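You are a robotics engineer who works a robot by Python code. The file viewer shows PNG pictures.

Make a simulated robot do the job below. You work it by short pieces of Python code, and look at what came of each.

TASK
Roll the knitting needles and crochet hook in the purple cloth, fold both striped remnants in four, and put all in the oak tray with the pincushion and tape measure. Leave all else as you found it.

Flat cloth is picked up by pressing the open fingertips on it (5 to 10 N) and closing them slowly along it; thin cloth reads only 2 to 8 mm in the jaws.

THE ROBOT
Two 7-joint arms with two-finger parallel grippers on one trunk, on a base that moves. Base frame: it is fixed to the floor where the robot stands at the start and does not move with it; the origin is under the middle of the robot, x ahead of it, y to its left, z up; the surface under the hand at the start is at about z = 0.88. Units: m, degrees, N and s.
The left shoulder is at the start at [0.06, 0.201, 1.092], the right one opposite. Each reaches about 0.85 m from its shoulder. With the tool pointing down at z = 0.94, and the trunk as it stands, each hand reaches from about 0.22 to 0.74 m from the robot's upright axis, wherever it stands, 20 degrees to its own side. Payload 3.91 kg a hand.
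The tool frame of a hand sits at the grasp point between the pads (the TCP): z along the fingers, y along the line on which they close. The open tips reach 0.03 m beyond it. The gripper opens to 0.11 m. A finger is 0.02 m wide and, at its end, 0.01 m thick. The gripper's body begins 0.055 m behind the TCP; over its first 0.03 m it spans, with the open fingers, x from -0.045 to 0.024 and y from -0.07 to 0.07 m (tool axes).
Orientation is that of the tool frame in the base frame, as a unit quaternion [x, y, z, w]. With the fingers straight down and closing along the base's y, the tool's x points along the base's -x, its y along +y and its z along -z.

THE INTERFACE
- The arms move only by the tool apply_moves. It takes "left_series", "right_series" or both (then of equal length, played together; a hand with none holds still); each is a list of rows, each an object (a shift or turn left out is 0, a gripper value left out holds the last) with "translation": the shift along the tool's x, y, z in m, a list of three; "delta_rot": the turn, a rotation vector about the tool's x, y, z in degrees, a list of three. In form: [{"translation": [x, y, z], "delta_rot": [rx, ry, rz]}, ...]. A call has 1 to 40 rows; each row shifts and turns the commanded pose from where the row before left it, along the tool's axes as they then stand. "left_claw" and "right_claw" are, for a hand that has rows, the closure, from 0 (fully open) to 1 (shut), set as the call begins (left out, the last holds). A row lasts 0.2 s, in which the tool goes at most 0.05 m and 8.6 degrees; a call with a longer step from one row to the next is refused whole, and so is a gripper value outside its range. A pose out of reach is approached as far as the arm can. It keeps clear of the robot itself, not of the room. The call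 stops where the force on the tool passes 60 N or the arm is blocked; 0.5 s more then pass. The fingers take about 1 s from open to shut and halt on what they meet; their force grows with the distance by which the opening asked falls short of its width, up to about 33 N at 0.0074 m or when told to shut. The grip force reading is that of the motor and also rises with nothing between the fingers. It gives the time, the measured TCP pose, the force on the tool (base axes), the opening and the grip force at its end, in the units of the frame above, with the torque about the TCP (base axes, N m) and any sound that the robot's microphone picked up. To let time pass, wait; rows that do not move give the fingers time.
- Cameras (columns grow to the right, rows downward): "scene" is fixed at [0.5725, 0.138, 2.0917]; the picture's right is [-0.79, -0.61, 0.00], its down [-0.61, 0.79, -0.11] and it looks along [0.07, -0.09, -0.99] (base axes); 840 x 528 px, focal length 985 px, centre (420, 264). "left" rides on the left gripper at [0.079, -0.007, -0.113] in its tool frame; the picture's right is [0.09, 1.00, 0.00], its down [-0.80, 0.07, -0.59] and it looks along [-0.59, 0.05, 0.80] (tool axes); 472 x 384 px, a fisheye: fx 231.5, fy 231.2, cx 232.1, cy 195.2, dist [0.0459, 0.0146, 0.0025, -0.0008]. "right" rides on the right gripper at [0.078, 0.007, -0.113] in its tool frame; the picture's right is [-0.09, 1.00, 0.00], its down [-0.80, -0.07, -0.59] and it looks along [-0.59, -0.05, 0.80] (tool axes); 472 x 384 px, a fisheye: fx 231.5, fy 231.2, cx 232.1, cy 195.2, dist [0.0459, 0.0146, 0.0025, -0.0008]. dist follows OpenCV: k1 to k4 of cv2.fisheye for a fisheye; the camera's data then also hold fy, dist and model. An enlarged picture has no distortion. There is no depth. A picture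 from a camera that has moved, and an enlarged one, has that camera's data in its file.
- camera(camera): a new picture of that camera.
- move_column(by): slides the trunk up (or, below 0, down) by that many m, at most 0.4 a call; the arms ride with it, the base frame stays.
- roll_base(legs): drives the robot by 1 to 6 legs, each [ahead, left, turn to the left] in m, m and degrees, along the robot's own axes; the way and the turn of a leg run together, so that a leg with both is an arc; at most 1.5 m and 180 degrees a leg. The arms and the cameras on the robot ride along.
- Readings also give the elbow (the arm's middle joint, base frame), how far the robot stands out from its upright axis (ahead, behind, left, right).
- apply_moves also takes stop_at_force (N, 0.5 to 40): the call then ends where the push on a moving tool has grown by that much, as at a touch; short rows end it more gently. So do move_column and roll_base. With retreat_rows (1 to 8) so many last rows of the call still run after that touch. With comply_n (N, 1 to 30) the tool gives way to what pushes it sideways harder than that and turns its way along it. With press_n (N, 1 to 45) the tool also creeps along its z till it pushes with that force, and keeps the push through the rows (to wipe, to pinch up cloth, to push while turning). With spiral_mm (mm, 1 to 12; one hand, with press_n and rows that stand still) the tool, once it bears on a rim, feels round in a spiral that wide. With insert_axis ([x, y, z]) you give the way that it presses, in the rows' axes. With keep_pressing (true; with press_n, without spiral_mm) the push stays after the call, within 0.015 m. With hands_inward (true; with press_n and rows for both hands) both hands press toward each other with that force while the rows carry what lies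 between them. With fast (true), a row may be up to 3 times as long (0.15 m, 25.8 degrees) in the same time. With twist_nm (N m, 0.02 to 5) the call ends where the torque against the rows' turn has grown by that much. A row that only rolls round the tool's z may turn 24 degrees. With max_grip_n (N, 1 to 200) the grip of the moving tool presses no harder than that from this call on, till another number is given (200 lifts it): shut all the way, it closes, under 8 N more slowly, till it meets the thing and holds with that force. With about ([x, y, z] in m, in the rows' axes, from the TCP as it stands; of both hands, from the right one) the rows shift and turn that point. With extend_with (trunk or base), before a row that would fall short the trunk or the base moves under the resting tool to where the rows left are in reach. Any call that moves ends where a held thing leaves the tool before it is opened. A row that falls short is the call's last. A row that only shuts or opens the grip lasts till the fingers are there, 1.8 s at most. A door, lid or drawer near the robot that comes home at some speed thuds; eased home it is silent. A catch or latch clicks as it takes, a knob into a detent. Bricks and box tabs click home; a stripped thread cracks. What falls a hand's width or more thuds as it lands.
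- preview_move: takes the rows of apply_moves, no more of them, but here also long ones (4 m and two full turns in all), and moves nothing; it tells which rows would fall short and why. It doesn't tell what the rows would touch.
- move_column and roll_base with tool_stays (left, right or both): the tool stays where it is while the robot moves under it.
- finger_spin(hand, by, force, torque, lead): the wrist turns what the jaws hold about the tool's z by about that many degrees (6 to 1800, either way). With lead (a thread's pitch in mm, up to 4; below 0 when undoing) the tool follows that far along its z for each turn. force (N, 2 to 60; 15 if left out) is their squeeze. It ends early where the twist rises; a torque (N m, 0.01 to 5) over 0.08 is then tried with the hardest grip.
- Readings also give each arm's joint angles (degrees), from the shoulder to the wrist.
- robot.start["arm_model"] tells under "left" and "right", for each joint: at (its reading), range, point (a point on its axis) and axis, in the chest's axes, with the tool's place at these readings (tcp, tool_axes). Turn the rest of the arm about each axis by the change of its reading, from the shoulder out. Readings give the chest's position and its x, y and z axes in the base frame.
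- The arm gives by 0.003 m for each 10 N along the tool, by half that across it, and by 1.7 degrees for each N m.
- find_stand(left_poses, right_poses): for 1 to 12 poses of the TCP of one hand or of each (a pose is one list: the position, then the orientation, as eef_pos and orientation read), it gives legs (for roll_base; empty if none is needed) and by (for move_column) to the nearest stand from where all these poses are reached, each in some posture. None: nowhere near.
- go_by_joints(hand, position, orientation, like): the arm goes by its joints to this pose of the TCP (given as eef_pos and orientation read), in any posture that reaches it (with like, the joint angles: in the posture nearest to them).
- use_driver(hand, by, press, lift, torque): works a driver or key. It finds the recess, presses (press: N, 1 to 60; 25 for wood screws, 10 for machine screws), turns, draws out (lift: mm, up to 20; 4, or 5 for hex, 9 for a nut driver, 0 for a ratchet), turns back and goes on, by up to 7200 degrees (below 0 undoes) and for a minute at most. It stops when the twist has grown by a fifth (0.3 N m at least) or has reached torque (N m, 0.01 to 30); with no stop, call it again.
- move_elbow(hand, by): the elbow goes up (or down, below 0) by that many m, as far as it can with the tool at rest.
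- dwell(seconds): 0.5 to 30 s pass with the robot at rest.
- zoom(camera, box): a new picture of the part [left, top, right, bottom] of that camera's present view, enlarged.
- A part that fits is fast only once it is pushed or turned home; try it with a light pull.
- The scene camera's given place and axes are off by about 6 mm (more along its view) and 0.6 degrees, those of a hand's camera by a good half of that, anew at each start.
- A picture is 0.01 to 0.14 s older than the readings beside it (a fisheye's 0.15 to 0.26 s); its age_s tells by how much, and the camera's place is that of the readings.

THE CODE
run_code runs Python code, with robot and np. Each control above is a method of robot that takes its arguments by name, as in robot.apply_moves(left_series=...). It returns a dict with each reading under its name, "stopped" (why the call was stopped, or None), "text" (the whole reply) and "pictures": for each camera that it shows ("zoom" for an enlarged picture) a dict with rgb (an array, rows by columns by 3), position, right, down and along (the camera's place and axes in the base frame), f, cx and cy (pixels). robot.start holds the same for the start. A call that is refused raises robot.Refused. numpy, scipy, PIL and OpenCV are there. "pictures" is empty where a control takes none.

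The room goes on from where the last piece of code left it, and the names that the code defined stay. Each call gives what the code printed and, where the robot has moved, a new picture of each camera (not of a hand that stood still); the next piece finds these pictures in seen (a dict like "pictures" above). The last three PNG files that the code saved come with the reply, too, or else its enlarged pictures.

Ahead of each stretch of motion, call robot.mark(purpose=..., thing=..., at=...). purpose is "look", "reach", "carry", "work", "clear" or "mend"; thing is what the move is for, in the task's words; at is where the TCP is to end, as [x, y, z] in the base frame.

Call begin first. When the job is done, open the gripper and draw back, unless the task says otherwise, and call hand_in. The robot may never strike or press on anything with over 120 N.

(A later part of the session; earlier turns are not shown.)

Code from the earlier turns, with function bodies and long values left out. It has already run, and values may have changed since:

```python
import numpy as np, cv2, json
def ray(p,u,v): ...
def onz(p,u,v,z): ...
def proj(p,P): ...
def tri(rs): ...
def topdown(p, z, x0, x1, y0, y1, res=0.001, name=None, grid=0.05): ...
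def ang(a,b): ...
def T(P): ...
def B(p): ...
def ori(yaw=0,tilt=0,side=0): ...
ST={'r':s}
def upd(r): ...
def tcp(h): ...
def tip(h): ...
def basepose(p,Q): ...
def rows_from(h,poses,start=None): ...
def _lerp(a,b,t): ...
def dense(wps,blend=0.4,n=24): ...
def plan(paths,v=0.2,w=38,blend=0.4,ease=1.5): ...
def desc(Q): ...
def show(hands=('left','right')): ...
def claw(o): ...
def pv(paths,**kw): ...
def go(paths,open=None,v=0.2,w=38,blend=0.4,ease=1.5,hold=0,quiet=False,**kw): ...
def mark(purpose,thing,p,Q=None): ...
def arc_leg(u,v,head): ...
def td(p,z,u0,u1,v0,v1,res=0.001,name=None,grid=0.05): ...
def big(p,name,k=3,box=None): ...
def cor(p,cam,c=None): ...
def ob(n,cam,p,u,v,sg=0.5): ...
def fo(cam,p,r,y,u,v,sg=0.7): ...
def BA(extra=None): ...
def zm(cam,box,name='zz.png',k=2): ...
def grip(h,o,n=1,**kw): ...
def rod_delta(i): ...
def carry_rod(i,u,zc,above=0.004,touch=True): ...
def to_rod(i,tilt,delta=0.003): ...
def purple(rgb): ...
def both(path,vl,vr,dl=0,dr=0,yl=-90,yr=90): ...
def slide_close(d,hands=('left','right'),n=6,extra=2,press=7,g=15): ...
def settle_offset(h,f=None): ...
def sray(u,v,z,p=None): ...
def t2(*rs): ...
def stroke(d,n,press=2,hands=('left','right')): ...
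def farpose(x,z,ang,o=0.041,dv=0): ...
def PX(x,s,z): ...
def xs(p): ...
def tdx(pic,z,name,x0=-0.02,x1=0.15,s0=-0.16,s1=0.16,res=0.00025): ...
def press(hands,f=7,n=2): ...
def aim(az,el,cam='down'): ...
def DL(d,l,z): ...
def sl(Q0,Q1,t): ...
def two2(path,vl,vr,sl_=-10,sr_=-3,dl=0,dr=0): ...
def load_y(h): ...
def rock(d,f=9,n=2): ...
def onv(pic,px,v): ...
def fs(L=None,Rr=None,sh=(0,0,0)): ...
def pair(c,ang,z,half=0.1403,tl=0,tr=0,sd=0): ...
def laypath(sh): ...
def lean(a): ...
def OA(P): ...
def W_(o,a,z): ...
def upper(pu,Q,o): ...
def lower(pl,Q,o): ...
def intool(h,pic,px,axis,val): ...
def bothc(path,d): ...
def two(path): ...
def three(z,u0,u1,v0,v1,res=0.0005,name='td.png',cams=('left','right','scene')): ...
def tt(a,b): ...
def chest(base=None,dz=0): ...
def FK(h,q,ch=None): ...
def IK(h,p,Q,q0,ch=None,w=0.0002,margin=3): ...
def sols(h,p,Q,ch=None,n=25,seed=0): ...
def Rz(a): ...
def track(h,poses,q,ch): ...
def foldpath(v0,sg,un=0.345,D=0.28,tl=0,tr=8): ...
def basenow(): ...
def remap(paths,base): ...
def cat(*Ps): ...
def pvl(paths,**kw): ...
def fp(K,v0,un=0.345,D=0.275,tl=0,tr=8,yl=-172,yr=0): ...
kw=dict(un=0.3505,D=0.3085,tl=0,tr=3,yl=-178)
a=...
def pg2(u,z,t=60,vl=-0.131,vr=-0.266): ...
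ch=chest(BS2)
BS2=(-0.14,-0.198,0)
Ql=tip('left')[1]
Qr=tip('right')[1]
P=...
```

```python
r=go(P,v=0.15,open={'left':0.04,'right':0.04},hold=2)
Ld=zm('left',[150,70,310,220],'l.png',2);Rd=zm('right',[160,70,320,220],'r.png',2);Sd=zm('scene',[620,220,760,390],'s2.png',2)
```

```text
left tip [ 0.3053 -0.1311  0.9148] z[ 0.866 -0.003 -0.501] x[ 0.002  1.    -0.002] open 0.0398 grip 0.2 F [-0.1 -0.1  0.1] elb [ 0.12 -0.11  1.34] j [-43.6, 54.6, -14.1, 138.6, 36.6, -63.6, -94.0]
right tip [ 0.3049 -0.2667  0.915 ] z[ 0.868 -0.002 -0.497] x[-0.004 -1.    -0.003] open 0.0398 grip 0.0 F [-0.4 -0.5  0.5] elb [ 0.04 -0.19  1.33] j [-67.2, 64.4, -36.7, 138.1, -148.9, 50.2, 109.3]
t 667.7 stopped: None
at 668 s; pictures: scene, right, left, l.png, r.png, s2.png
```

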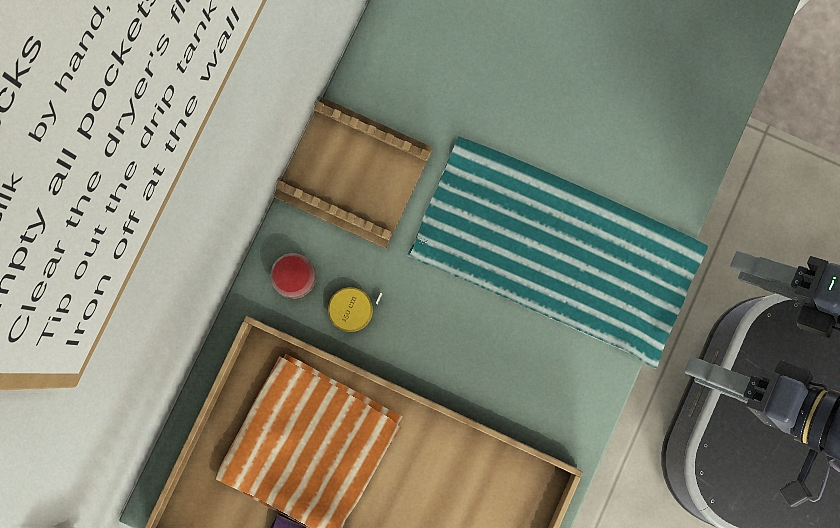

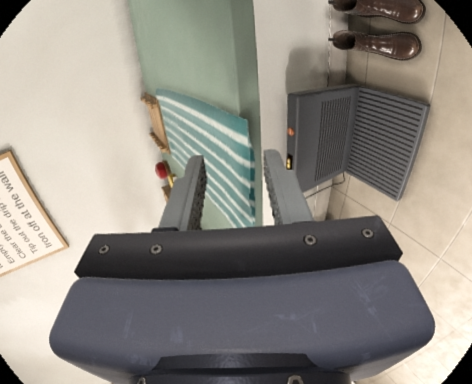

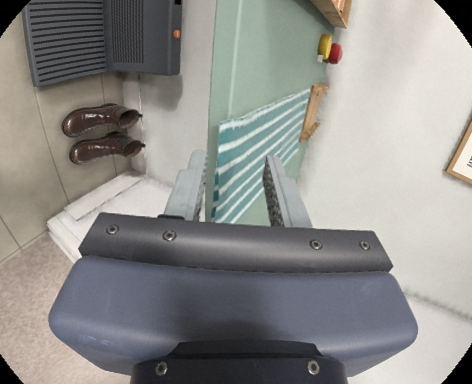

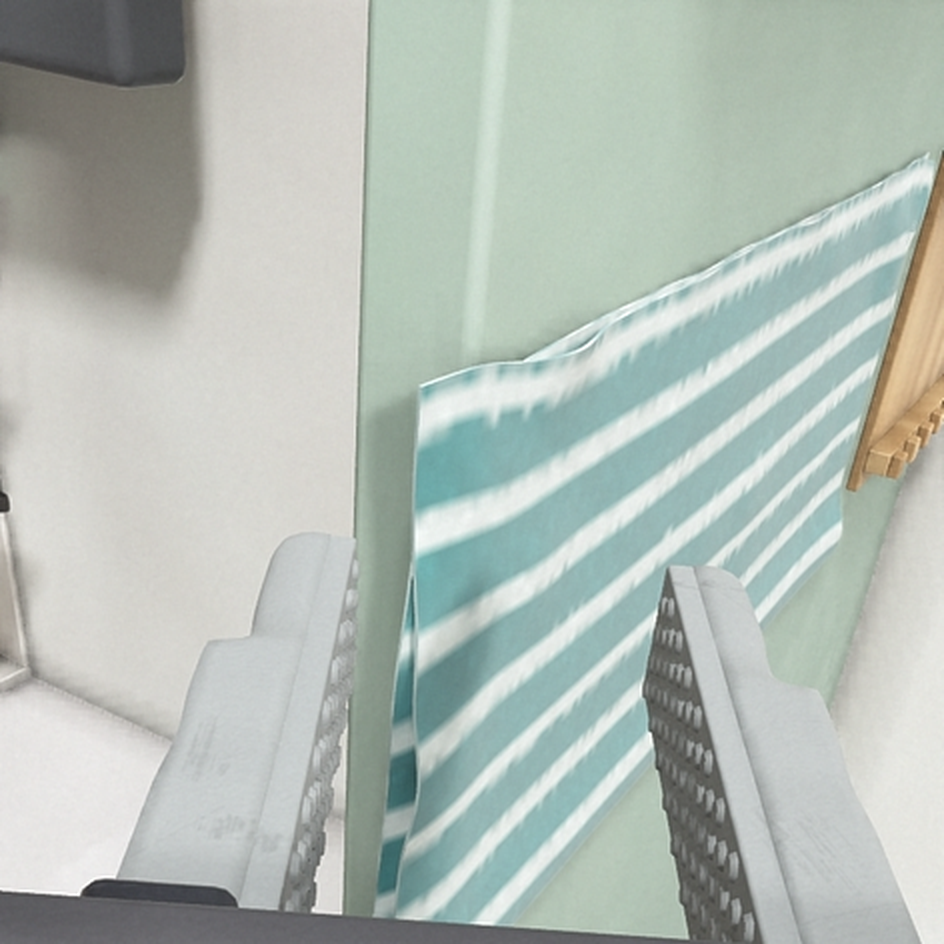

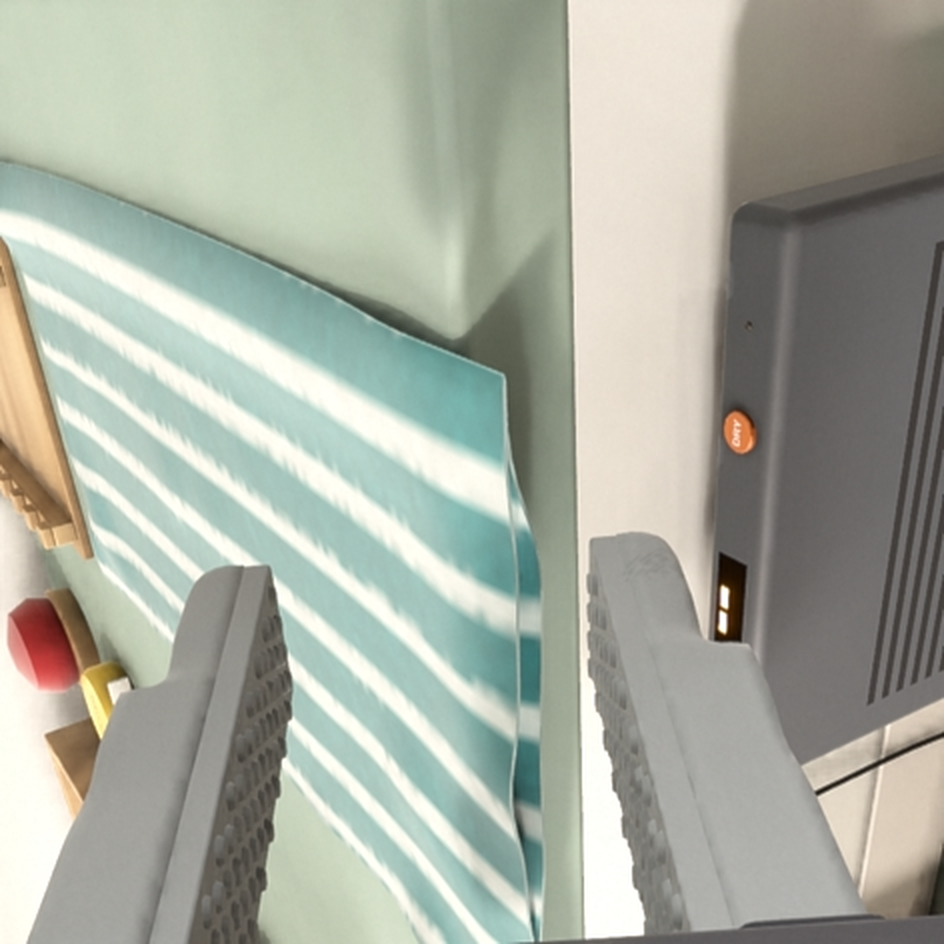

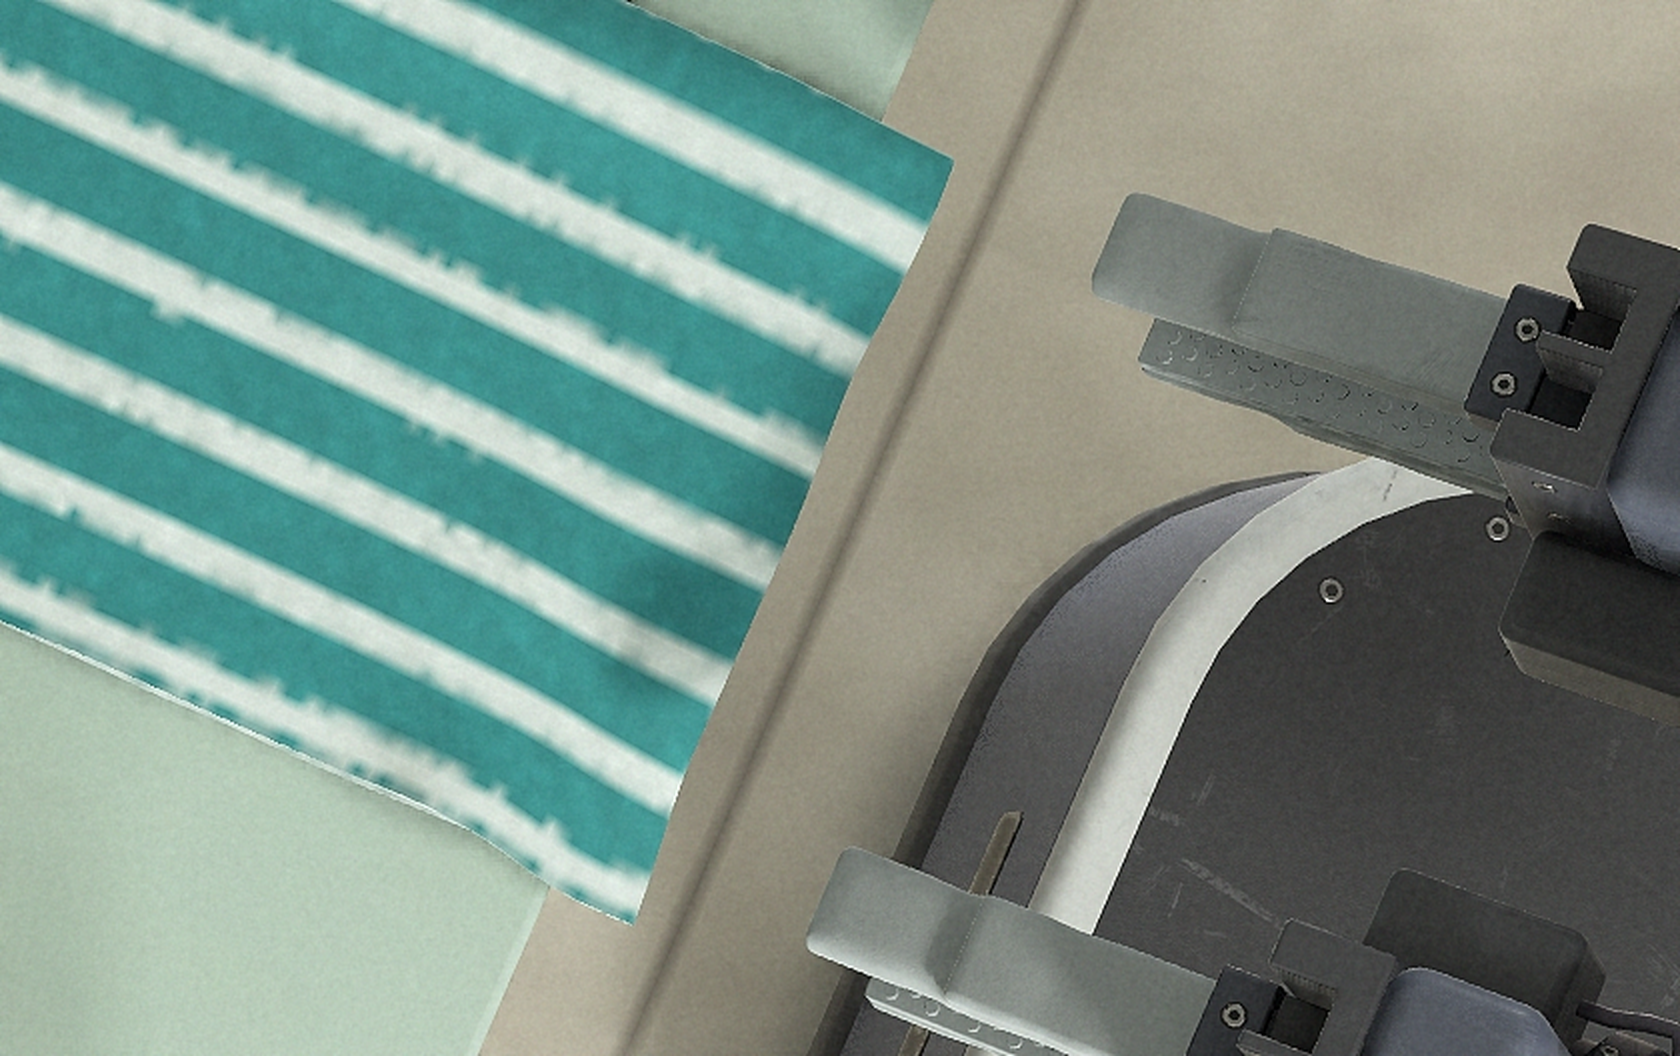

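```python
l=cor(Ld,'left');rr=cor(Rd,'right');s=cor(Sd,'scene')
print('L',t2(ray(l,419/2,386/2),ray(s,633/2,924/2)));print('R',t2(ray(rr,503/2,374/2),ray(s,953/2,160/2)))
print('edge',T(onz(s,550/2,886/2,0.877)),T(onz(s,883/2,122/2,0.877)))
def onu(pic,x,y,u):
    o,d=ray(pic,x/2,y/2);o=T(o);d=T(d);return o+d*(u-o[0])/d[0]
print('bottom layer edge L',[np.round(onu(l,*px,0.340),4) for px in [(411,580),(395,700),(382,820)]])
print('bottom layer edge R',[np.round(onu(rr,*px,0.340),4) for px in [(508,440),(528,520),(541,620)]])
print('slab',onu(l,358,400,0.353),onu(l,468,340,0.353),onu(rr,575,400,0.353),onu(rr,466,300,0.353))
```

```text
L (array([ 0.338 , -0.1165,  0.8795]), [0.0008, 0.0008])
R (array([ 0.341 , -0.2804,  0.8806]), [0.0, 0.0])
edge [ 0.3554 -0.116   0.877 ] [ 0.3558 -0.2824  0.877 ]
bottom layer edge L [array([ 0.34  , -0.1529,  0.8791]), array([ 0.34  , -0.1793,  0.8773]), array([ 0.34  , -0.2097,  0.8759])]
bottom layer edge R [array([ 0.34  , -0.2701,  0.8809]), array([ 0.34  , -0.2551,  0.8777]), array([ 0.34  , -0.2349,  0.8758])]
slab [ 0.353  -0.1292  0.8576] [ 0.353  -0.1134  0.8793] [ 0.353  -0.2674  0.8583] [ 0.353  -0.2891  0.8793]
at 668 s; pictures: none, as the robot has not moved
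```

```python
QL=ori(-90,60);QR=ori(90,60);vl=-0.134;vr=-0.266
P={'right':[(upper([0.335,vr,0.895],QR,0.04),QR),(upper([0.368,vr,0.892],QR,0.04),QR)],'left':[(upper([0.335,vl,0.896],QL,0.04),QL),(upper([0.367,vl,0.894],QL,0.04),QL)]}
pvl(P,v=0.1)
mark('reach','teal striped remnant',upper([0.368,vr,0.881],QR,0.04),QR)
r=go(P,v=0.1,quiet=True)
r=go({'right':[(upper([0.368,vr,0.878],QR,0.04),QR)]},v=0.015,stop_at_force=2.5,hold=2)
p=tip('right')[0]
mark('work','teal striped remnant',p+[-0.010,-0.004,-0.001],QR)
r=go({'right':[(p+[-0.001,-0.0004,-0.0009],QR),(p+[-0.010,-0.004,-0.0009],QR)]},v=0.025,hold=2);show(['left'])
Ld=zm('left',[170,110,300,220],'l.png',2);Rd=zm('right',[170,110,300,220],'r.png',2);Sd=zm('scene',[620,220,760,390],'s2.png',1)
```

```text
6 every row is in reach
right tip [ 0.3578 -0.2656  0.8645] z[ 0.869 -0.003 -0.496] x[-0.004 -1.    -0.002] open 0.0399 grip 0.4 F [-0.5 -0.4  0.9] elb [ 0.11 -0.19  1.28] j [-55.1, 72.6, -33.7, 126.8, -152.4, 52.7, 108.2]
t 671.7 stopped: stopped in row 7 (right hand): the force on the tool changed by as much as was asked; the commanded pose now lies on the row's line, as far along as the tool got
right tip [ 0.3477 -0.2696  0.8642] z[ 0.865  0.004 -0.502] x[ 0.005 -1.     0.001] open 0.0402 grip 1.1 F [ 0.3 -0.4  2.9] elb [ 0.1  -0.19  1.28] j [-54.9, 72.3, -33.2, 128.8, -153.3, 54.4, 108.5]
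t 673.0 stopped: None
left tip [ 0.3566 -0.1336  0.8765] z[ 0.866 -0.003 -0.501] x[ 0.002  1.    -0.002] open 0.0398 grip 0.1 F [-0.2 -0.1 -0.1] elb [ 0.17 -0.09  1.3 ] j [-31.1, 60.7, -9.6, 128.1, 30.9, -64.3, -99.7]
t 673.0 stopped: None
at 673 s; pictures: scene, right, left, l.png, r.png, s2.png
```

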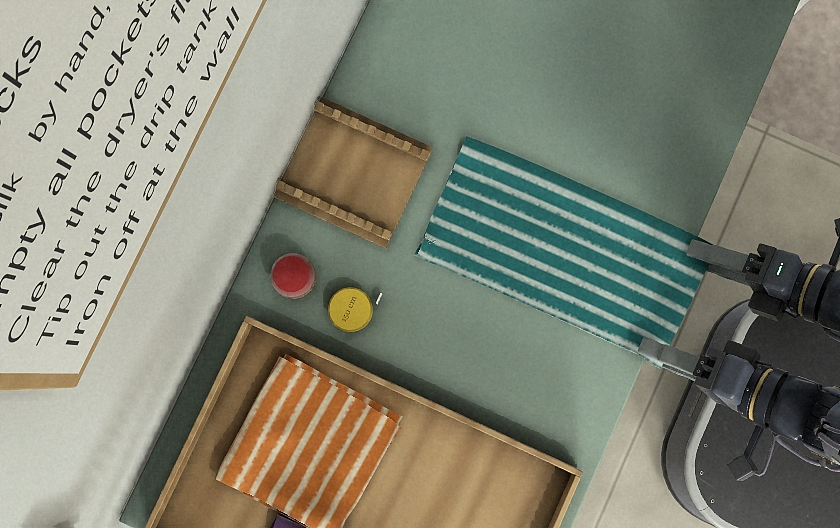

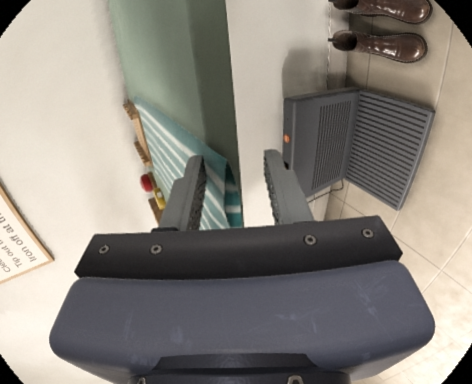

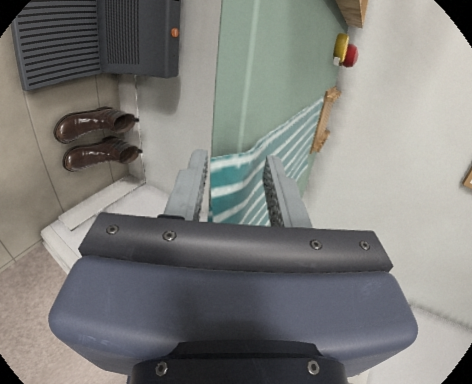

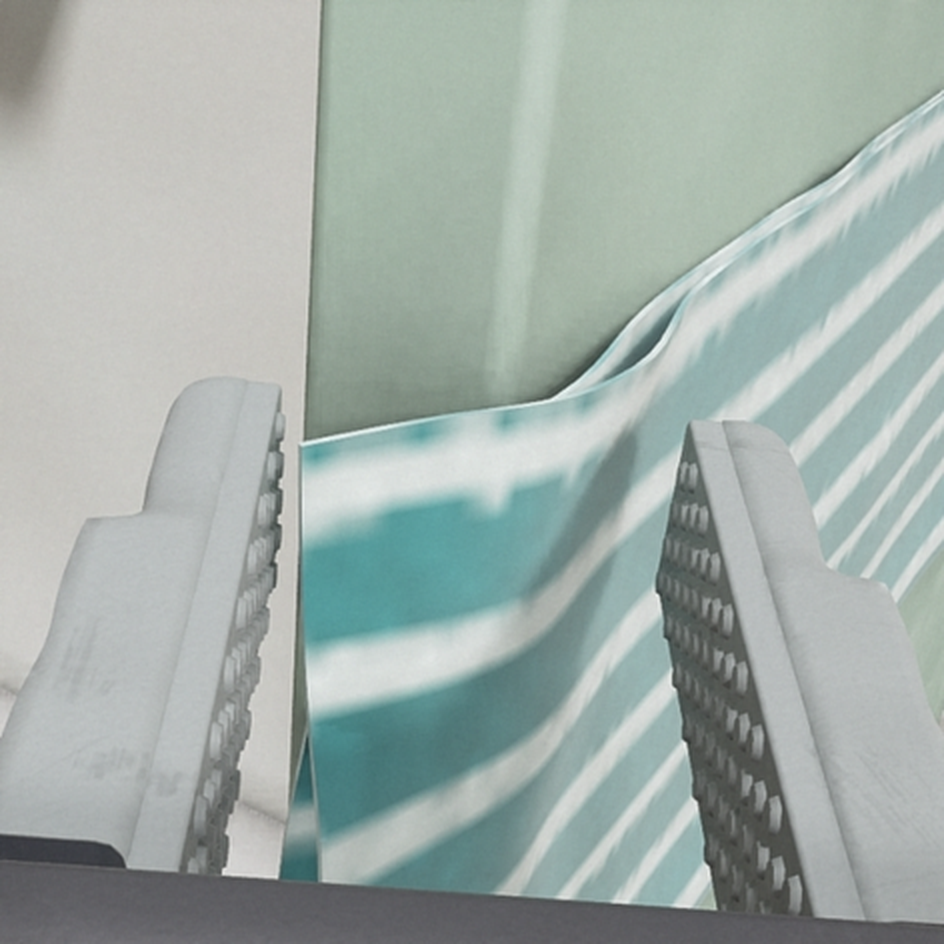

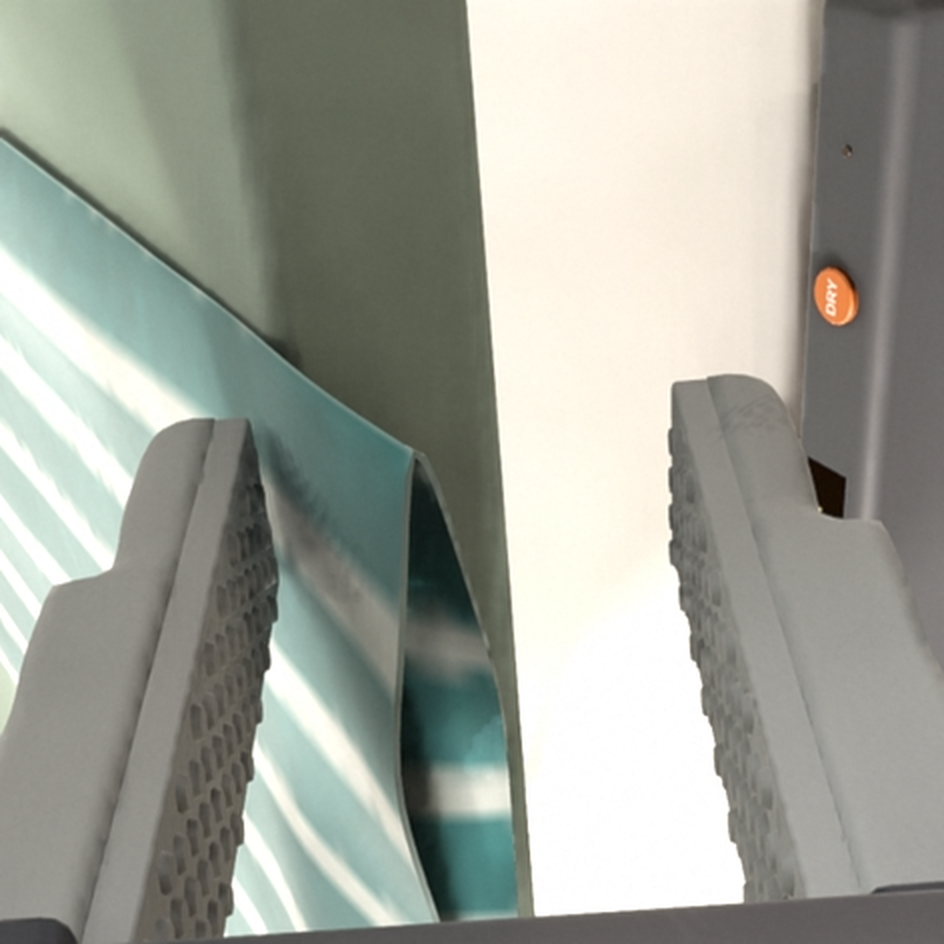

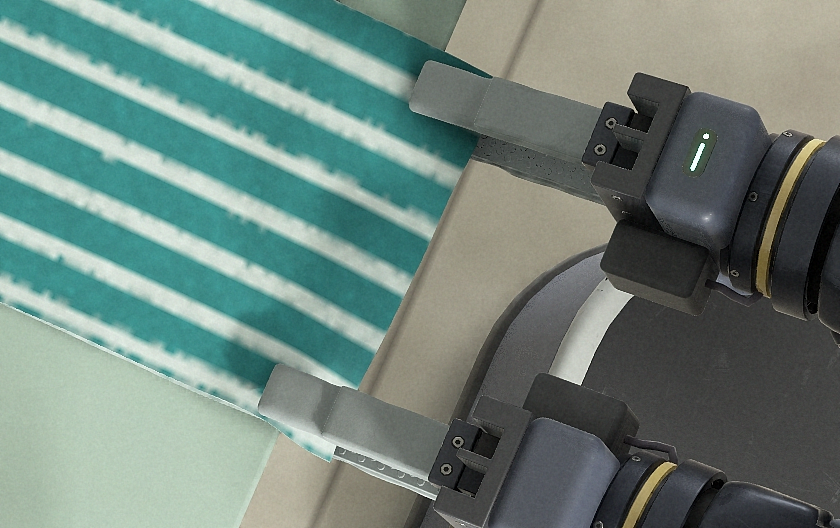

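```python
l=cor(Ld,'left');s=cor(Sd,'scene');p,Q=tip('left')
X,e=t2(ray(l,302/2,444/2),ray(s,330,461));print(X,e,np.round(Q.inv().apply(X-p),4))
for px in [(302,560),(308,700),(308,740),(290,820)]: print(px,[intool('left',Ld,px,0,x) for x in (0.0,-0.01,-0.02,-0.04)])
Lz=zm('left',[195,145,255,205],'l.png',2)
```

```text
[ 0.3316 -0.1199  0.8717] [0.0008, 0.0008] [ 0.0137 -0.0166 -0.0193]
(302, 560) [array([ 0.    , -0.0163, -0.0182]), array([-0.01  , -0.0171, -0.0023]), array([-0.02  , -0.018 ,  0.0136]), array([-0.04  , -0.0197,  0.0455])]
(308, 700) [array([ 0.    , -0.0141, -0.04  ]), array([-0.01  , -0.0147, -0.0268]), array([-0.02  , -0.0152, -0.0136]), array([-0.04  , -0.0164,  0.0128])]
(308, 740) [array([ 0.    , -0.0137, -0.0453]), array([-0.01  , -0.0142, -0.0328]), array([-0.02  , -0.0147, -0.0202]), array([-0.04  , -0.0158,  0.0048])]
(290, 820) [array([ 0.    , -0.0143, -0.0552]), array([-0.01  , -0.0149, -0.0439]), array([-0.02  , -0.0155, -0.0326]), array([-0.04  , -0.0167, -0.01  ])]
at 673 s; pictures: l.png
```

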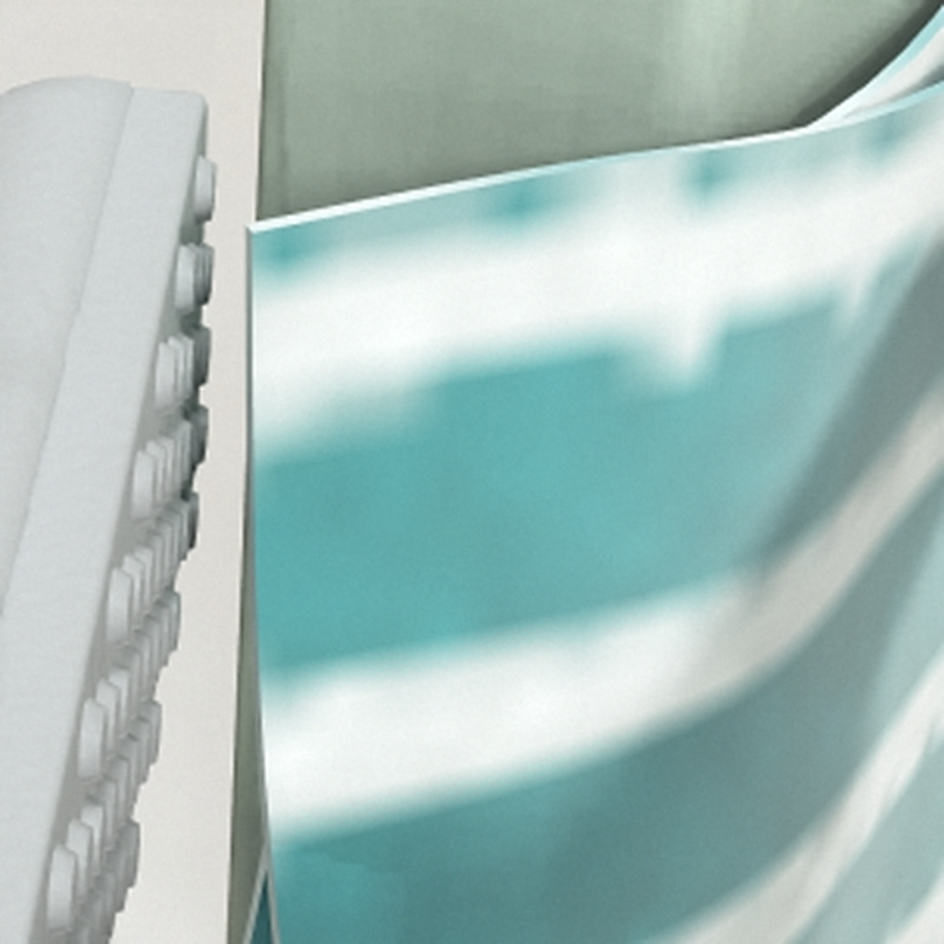

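```python
vl=-0.1336;vr=-0.2696
mark('work','teal striped remnant',[0.354,vr,0.887],QR)
r=go({'left':[([0.354,vl,0.888],QL)],'right':[([0.353,vr,0.888],QR)]},v=0.05,quiet=True)
r=grip(['left','right'],0.0,n=4,max_grip_n=12)
Ld=zm('left',[190,125,290,215],'l.png',2);Rd=zm('right',[185,125,285,215],'r.png',2);Sd=zm('scene',[620,220,760,390],'s2.png',1)
```

```text
left tip [ 0.354  -0.1333  0.8879] z[ 0.865 -0.001 -0.501] x[0.002 1.    0.001] open 0.0023 grip 13.5 F [-0.1 -0.2 -0.1] elb [ 0.16 -0.08  1.31] j [-32.2, 58.4, -9.8, 129.3, 32.0, -63.2, -100.5]
right tip [ 0.3528 -0.2697  0.8877] z[ 0.865 -0.003 -0.501] x[-0.004 -1.    -0.002] open 0.0024 grip 13.7 F [-0.4 -0.9  0.5] elb [ 0.09 -0.2   1.31] j [-56.5, 67.5, -35.0, 129.5, -153.3, 50.6, 106.4]
t 678.1 stopped: None
at 678 s; pictures: scene, right, left, l.png, r.png, s2.png
```

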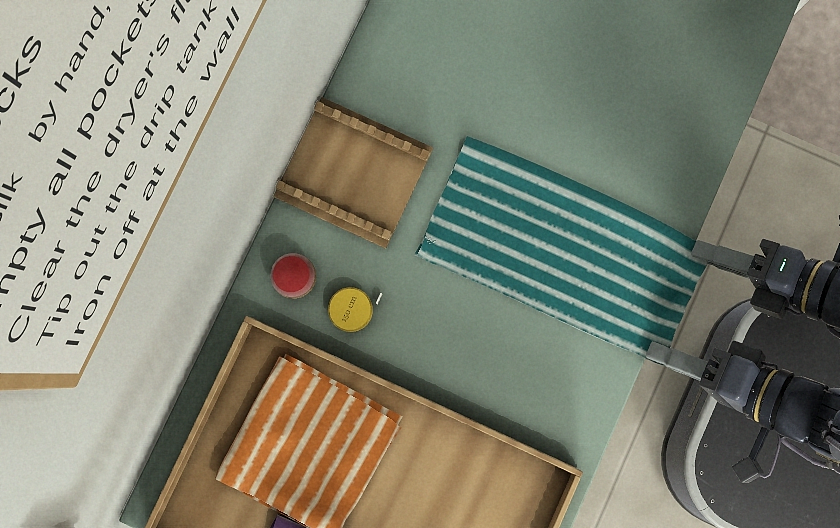

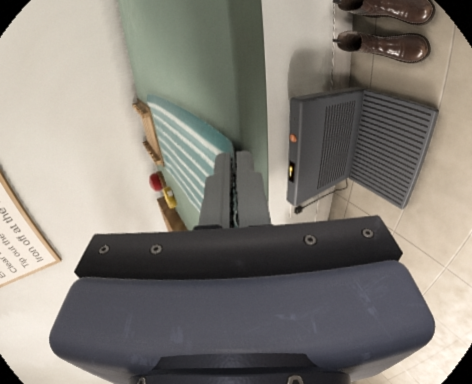

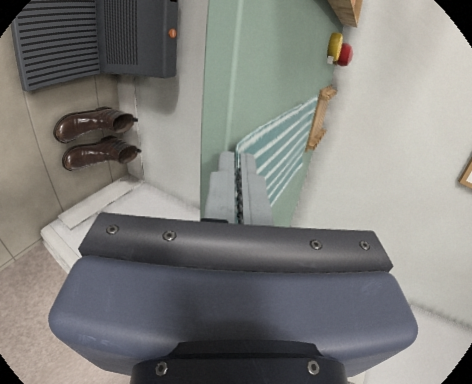

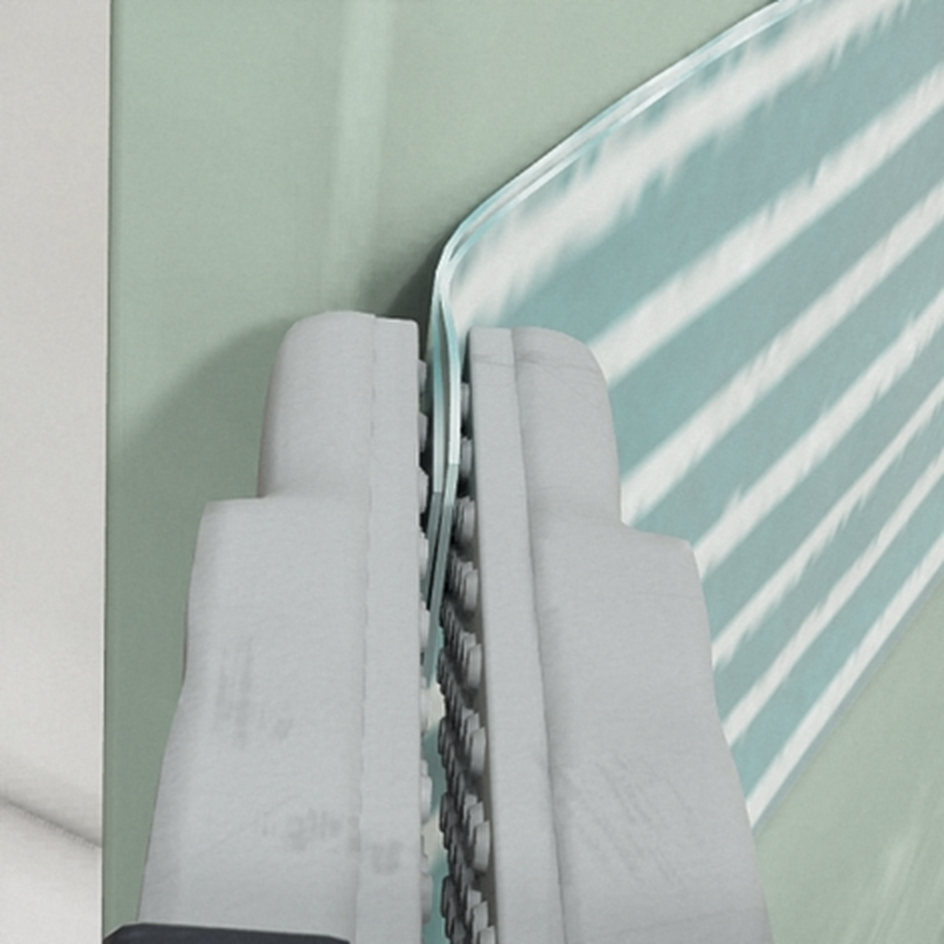

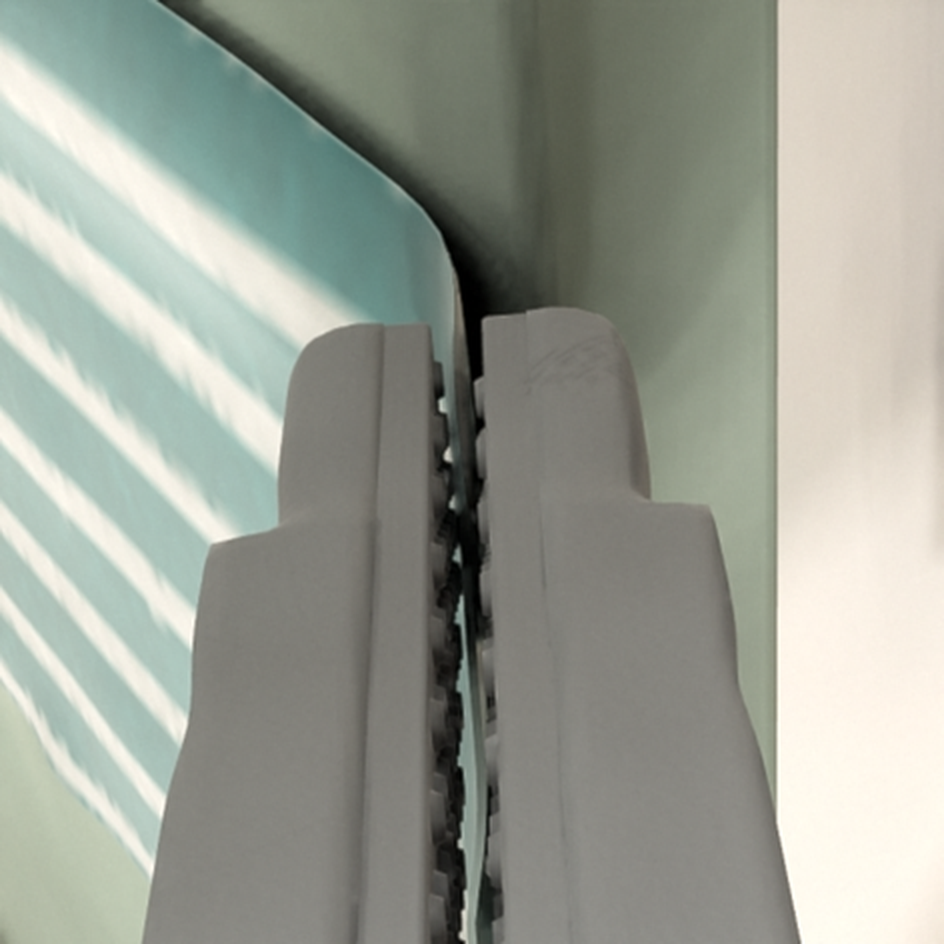

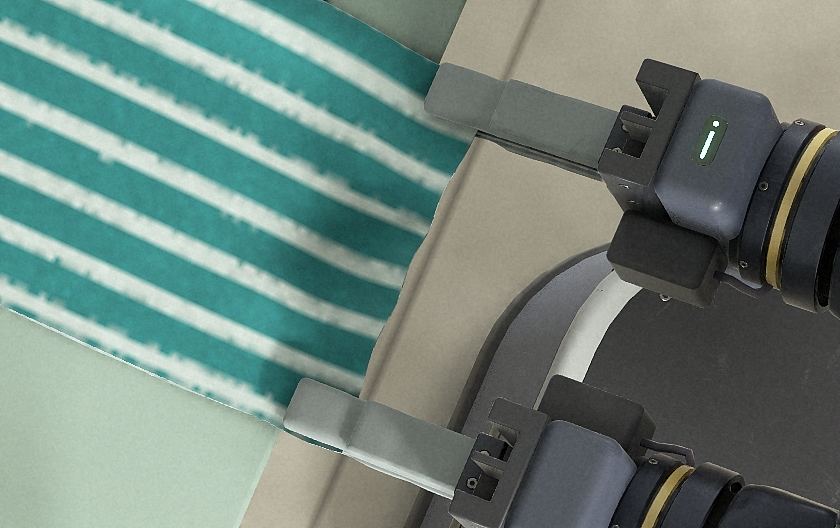

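```python
d=0.1364;vc=-0.2015
Pl=bothc([(0.365,vc,0.96,50),(0.385,vc,1.10,40),(0.40,vc,1.25,33)],d)
BS3=(-0.138,0.1395,0);vt=0.136
Ft=[(0.40,vt,1.205,33),(0.465,vt,1.172,33),(0.52,vt,1.135,33),(0.58,vt,1.06,33),(0.61,vt,0.99,33),(0.50,vt,0.955,33),(0.425,vt,0.905,33)]
ok=pvl(cat(Pl,remap(bothc(Ft,d),BS3)),v=0.2)
if ok:
    mark('carry','teal striped remnant',[0.40,vt-d/2,1.25],ori(90,33))
    r=go(Pl,v=0.17,ease=2)
    r=upd(robot.roll_base(legs=[arc_leg(BS3[0],BS3[1],12.7)]));show();print(basenow())
    Ld=zm('left',[100,30,300,230],'l.png',2);Rd=zm('right',[170,30,370,230],'r.png',2)
```

```text
24 left hand would fall short: row 5, 6, 7, 8, 9, 10, 14, 15, 16 (row 5: joint 7 at its end (1 is at the shoulder); short by 0.011 m and 1.0 degrees; another posture of the arm reaches the last pose; with extend_with the robot looks for a place from which the rows are in reach)
at 678 s; pictures: scene
```

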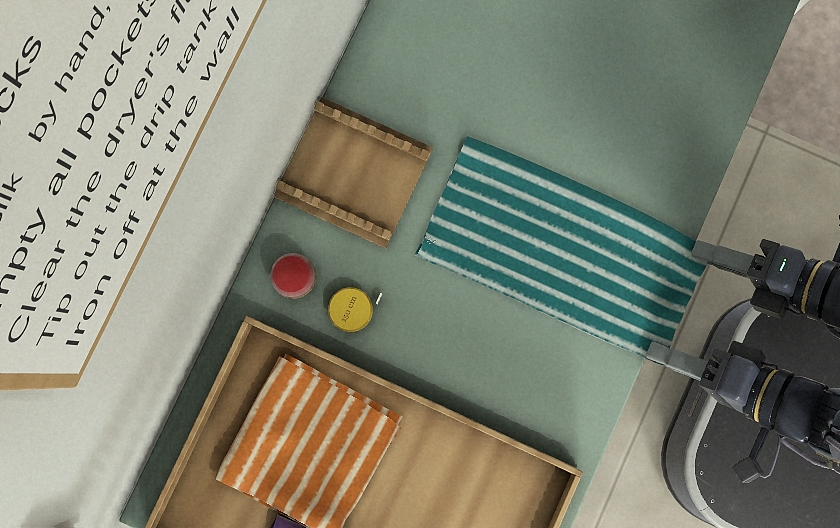

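```python
def lift(sd1,sd2,dv=0.0):
    P=bothc([(0.365,vc,0.96,50),(0.385,vc+dv*0.6,1.10,40),(0.40,vc+dv,1.25,33)],d)
    P['left']=[(P['left'][0][0],ori(-90,50,sd1)),(P['left'][1][0],ori(-90,40,sd2)),P['left'][2]]
    return P
for sd1,sd2,dv in [(-5,-8,0),(-8,-12,0),(-10,-16,0),(0,0,0.03),(-5,-8,0.03)]:
    print(sd1,sd2,dv,end=' ');pvl(cat(lift(sd1,sd2,dv),remap(bothc(Ft,d),(BS3[0],BS3[1]-dv,0))),v=0.2)
```

```text
-5 -8 0 24 left hand would fall short: row 6, 7, 8, 9, 10, 14, 15, 16 (row 6: joint 7 at its end (1 is at the shoulder); short by 0.03 m and 4.0 degrees; another posture of the arm reaches the last pose; with extend_with the robot looks for a place from which the rows are in reach)
-8 -12 0 24 left hand would fall short: row 6, 7, 8, 9, 10, 14, 15, 16, 17 (row 6: joint 7 at its end (1 is at the shoulder); short by 0.029 m and 4.0 degrees; another posture of the arm reaches the last pose; with extend_with the robot looks for a place from which the rows are in reach)
-10 -16 0 24 left hand would fall short: row 6, 7, 8, 9, 10, 15 (row 6: joint 7 at its end (1 is at the shoulder); short by 0.037 m and 2.0 degrees; another posture of the arm reaches the last pose; with extend_with the robot looks for a place from which the rows are in reach)
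0 0 0.03 24 left hand would fall short: row 5, 6, 7, 8, 9, 10, 15, 16, 18 (row 5: joint 7 at its end (1 is at the shoulder); short by 0.012 m and 1.0 degrees; another posture of the arm reaches the last pose; with extend_with the robot looks for a place from which the rows are in reach)
-5 -8 0.03 24 left hand would fall short: row 5, 6, 7, 8, 9, 10, 15, 16, 17 (row 5: joint 7 at its end (1 is at the shoulder); short by 0.006 m and 1.0 degrees; another posture of the arm reaches the last pose; with extend_with the robot looks for a place from which the rows are in reach)
at 678 s; pictures: scene
```

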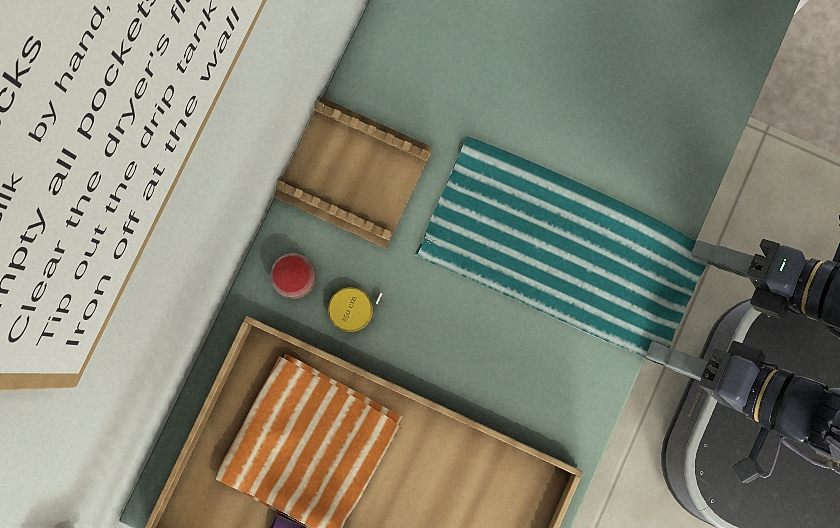

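```python
def lift(sd1,sd2,dv,f1=0.5,f2=0.9):
    P=bothc([(0.365,vc+dv*f1,0.96,52),(0.385,vc+dv*f2,1.10,42),(0.40,vc+dv,1.25,33)],d)
    P['left']=[(P['left'][0][0],ori(-90,52,sd1)),(P['left'][1][0],ori(-90,42,sd2)),P['left'][2]]
    return P
for a_ in [(0,0,0.09),(-8,-10,0.06),(-8,-10,0.09),(-12,-22,0.03),(-15,-28,0.0),(0,0,0.13),(-8,-10,0.13)]:
    print(a_,end=' ');pvl(cat(lift(*a_),remap(bothc(Ft,d),(BS3[0],BS3[1]-a_[2],0))),v=0.2)
```

```text
(0, 0, 0.09) 25 left hand would fall short: row 6, 7, 8, 9, 10, 11 (row 6: joint 7 at its end (1 is at the shoulder); short by 0.021 m and 3.0 degrees; another posture of the arm reaches the last pose; with extend_with the robot looks for a place from which the rows are in reach)
(-8, -10, 0.06) 25 left hand would fall short: row 7 (row 7: the arm would meet the other arm; short by 0.03 m and 2.0 degrees; another posture of the arm reaches the last pose; with extend_with the robot looks for a place from which the rows are in reach)
(-8, -10, 0.09) 25 left hand would fall short: row 7 (row 7: the arm would meet the other arm; short by 0.009 m and 1.0 degrees; another posture of the arm reaches the last pose; with extend_with the robot looks for a place from which the rows are in reach)
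(-12, -22, 0.03) 25 left hand would fall short: row 21 (row 21: the arm would meet the other arm; short by 0.03 m and 0.0 degrees; another posture of the arm reaches the last pose; with extend_with the robot looks for a place from which the rows are in reach)
(-15, -28, 0.0) 25 every row is in reach
(0, 0, 0.13) 25 left hand would fall short: row 6 (row 6: the arm would meet the other arm; short by 0.006 m and 0.0 degrees; another posture of the arm reaches the last pose; with extend_with the robot looks for a place from which the rows are in reach)
(-8, -10, 0.13) 25 every row is in reach
at 678 s; pictures: scene
```

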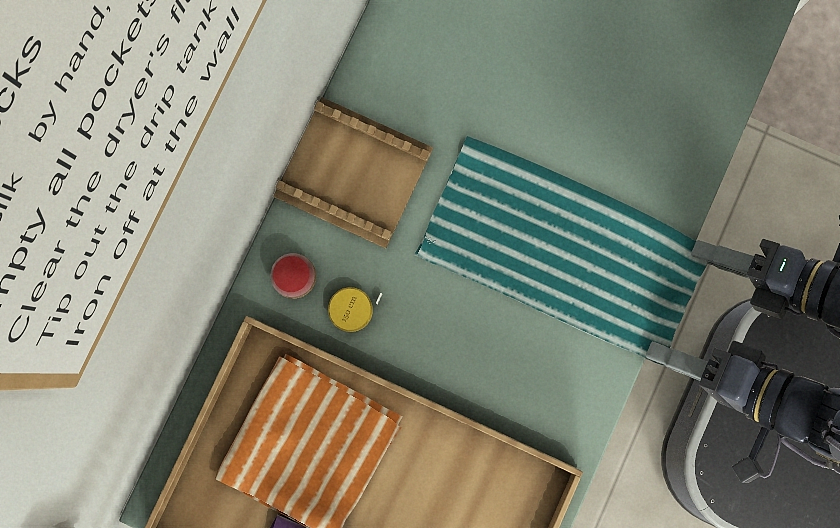

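```python
dv=0.125
Pl=lift(-9,-12,dv)
Pl['left']=[(np.array(p)+[0,o,0],Q) for (p,Q),o in zip(Pl['left'],(-0.002,-0.003,0))]
BS3=(-0.138,0.1395-dv,0)
ok=pvl(cat(Pl,remap(bothc(Ft,d),BS3)),v=0.2) and pvl(Pl,v=0.16,ease=2)
if ok:
    mark('carry','teal striped remnant',[0.40,vt-d/2,1.25],ori(90,33))
    r=go(Pl,v=0.16,ease=2)
    if abs(tip('left')[0][2]-1.25)<0.01 and abs(tip('right')[0][2]-1.25)<0.01:
        r=upd(robot.roll_base(legs=[arc_leg(BS3[0],BS3[1],12.7)]));show();print(basenow())
    Ld=zm('left',[100,30,300,230],'l.png',2);Rd=zm('right',[170,30,370,230],'r.png',2)
```

```text
25 every row is in reach
15 every row is in reach
left tip [ 0.3997 -0.0076  1.2502] z[ 0.545  0.001 -0.839] x[-0.002  1.     0.   ] open 0.0023 grip 13.7 F [-0.2 -0.3 -0.2] elb [-0.03 -0.09  1.42] j [-75.9, 35.7, -93.9, 80.4, 25.1, 63.5, -105.8]
right tip [ 0.3992 -0.1436  1.2493] z[ 0.545 -0.003 -0.838] x[ 0.002 -1.     0.004] open 0.0024 grip 13.2 F [-0.1 -0.6  0.1] elb [-0.02 -0.19  1.35] j [-79.1, 60.4, -90.3, 61.4, -141.7, -75.3, 98.2]
t 682.3 stopped: None
left tip [0.3998 0.2037 1.2502] z[ 0.546  0.001 -0.838] x[-0.004  1.    -0.002] open 0.0023 grip 13.5 F [-0.3 -0.1 -0.1] elb [-0.03  0.13  1.42] j [-76.0, 34.0, -91.9, 80.3, 22.3, 62.8, -103.9]
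right tip [0.3993 0.0678 1.2491] z[ 0.545 -0.001 -0.838] x[ 0.006 -1.     0.005] open 0.0024 grip 13.3 F [ 0.2 -0.3  0. ] elb [-0.02  0.02  1.35] j [-79.1, 60.4, -90.3, 61.3, -141.8, -75.4, 98.3]
t 685.0 stopped: None
(np.float64(-0.13803964725738235), np.float64(0.012452139778265281), -0.29999999999999893)
at 686 s; pictures: scene, right, left, l.png, r.png
```

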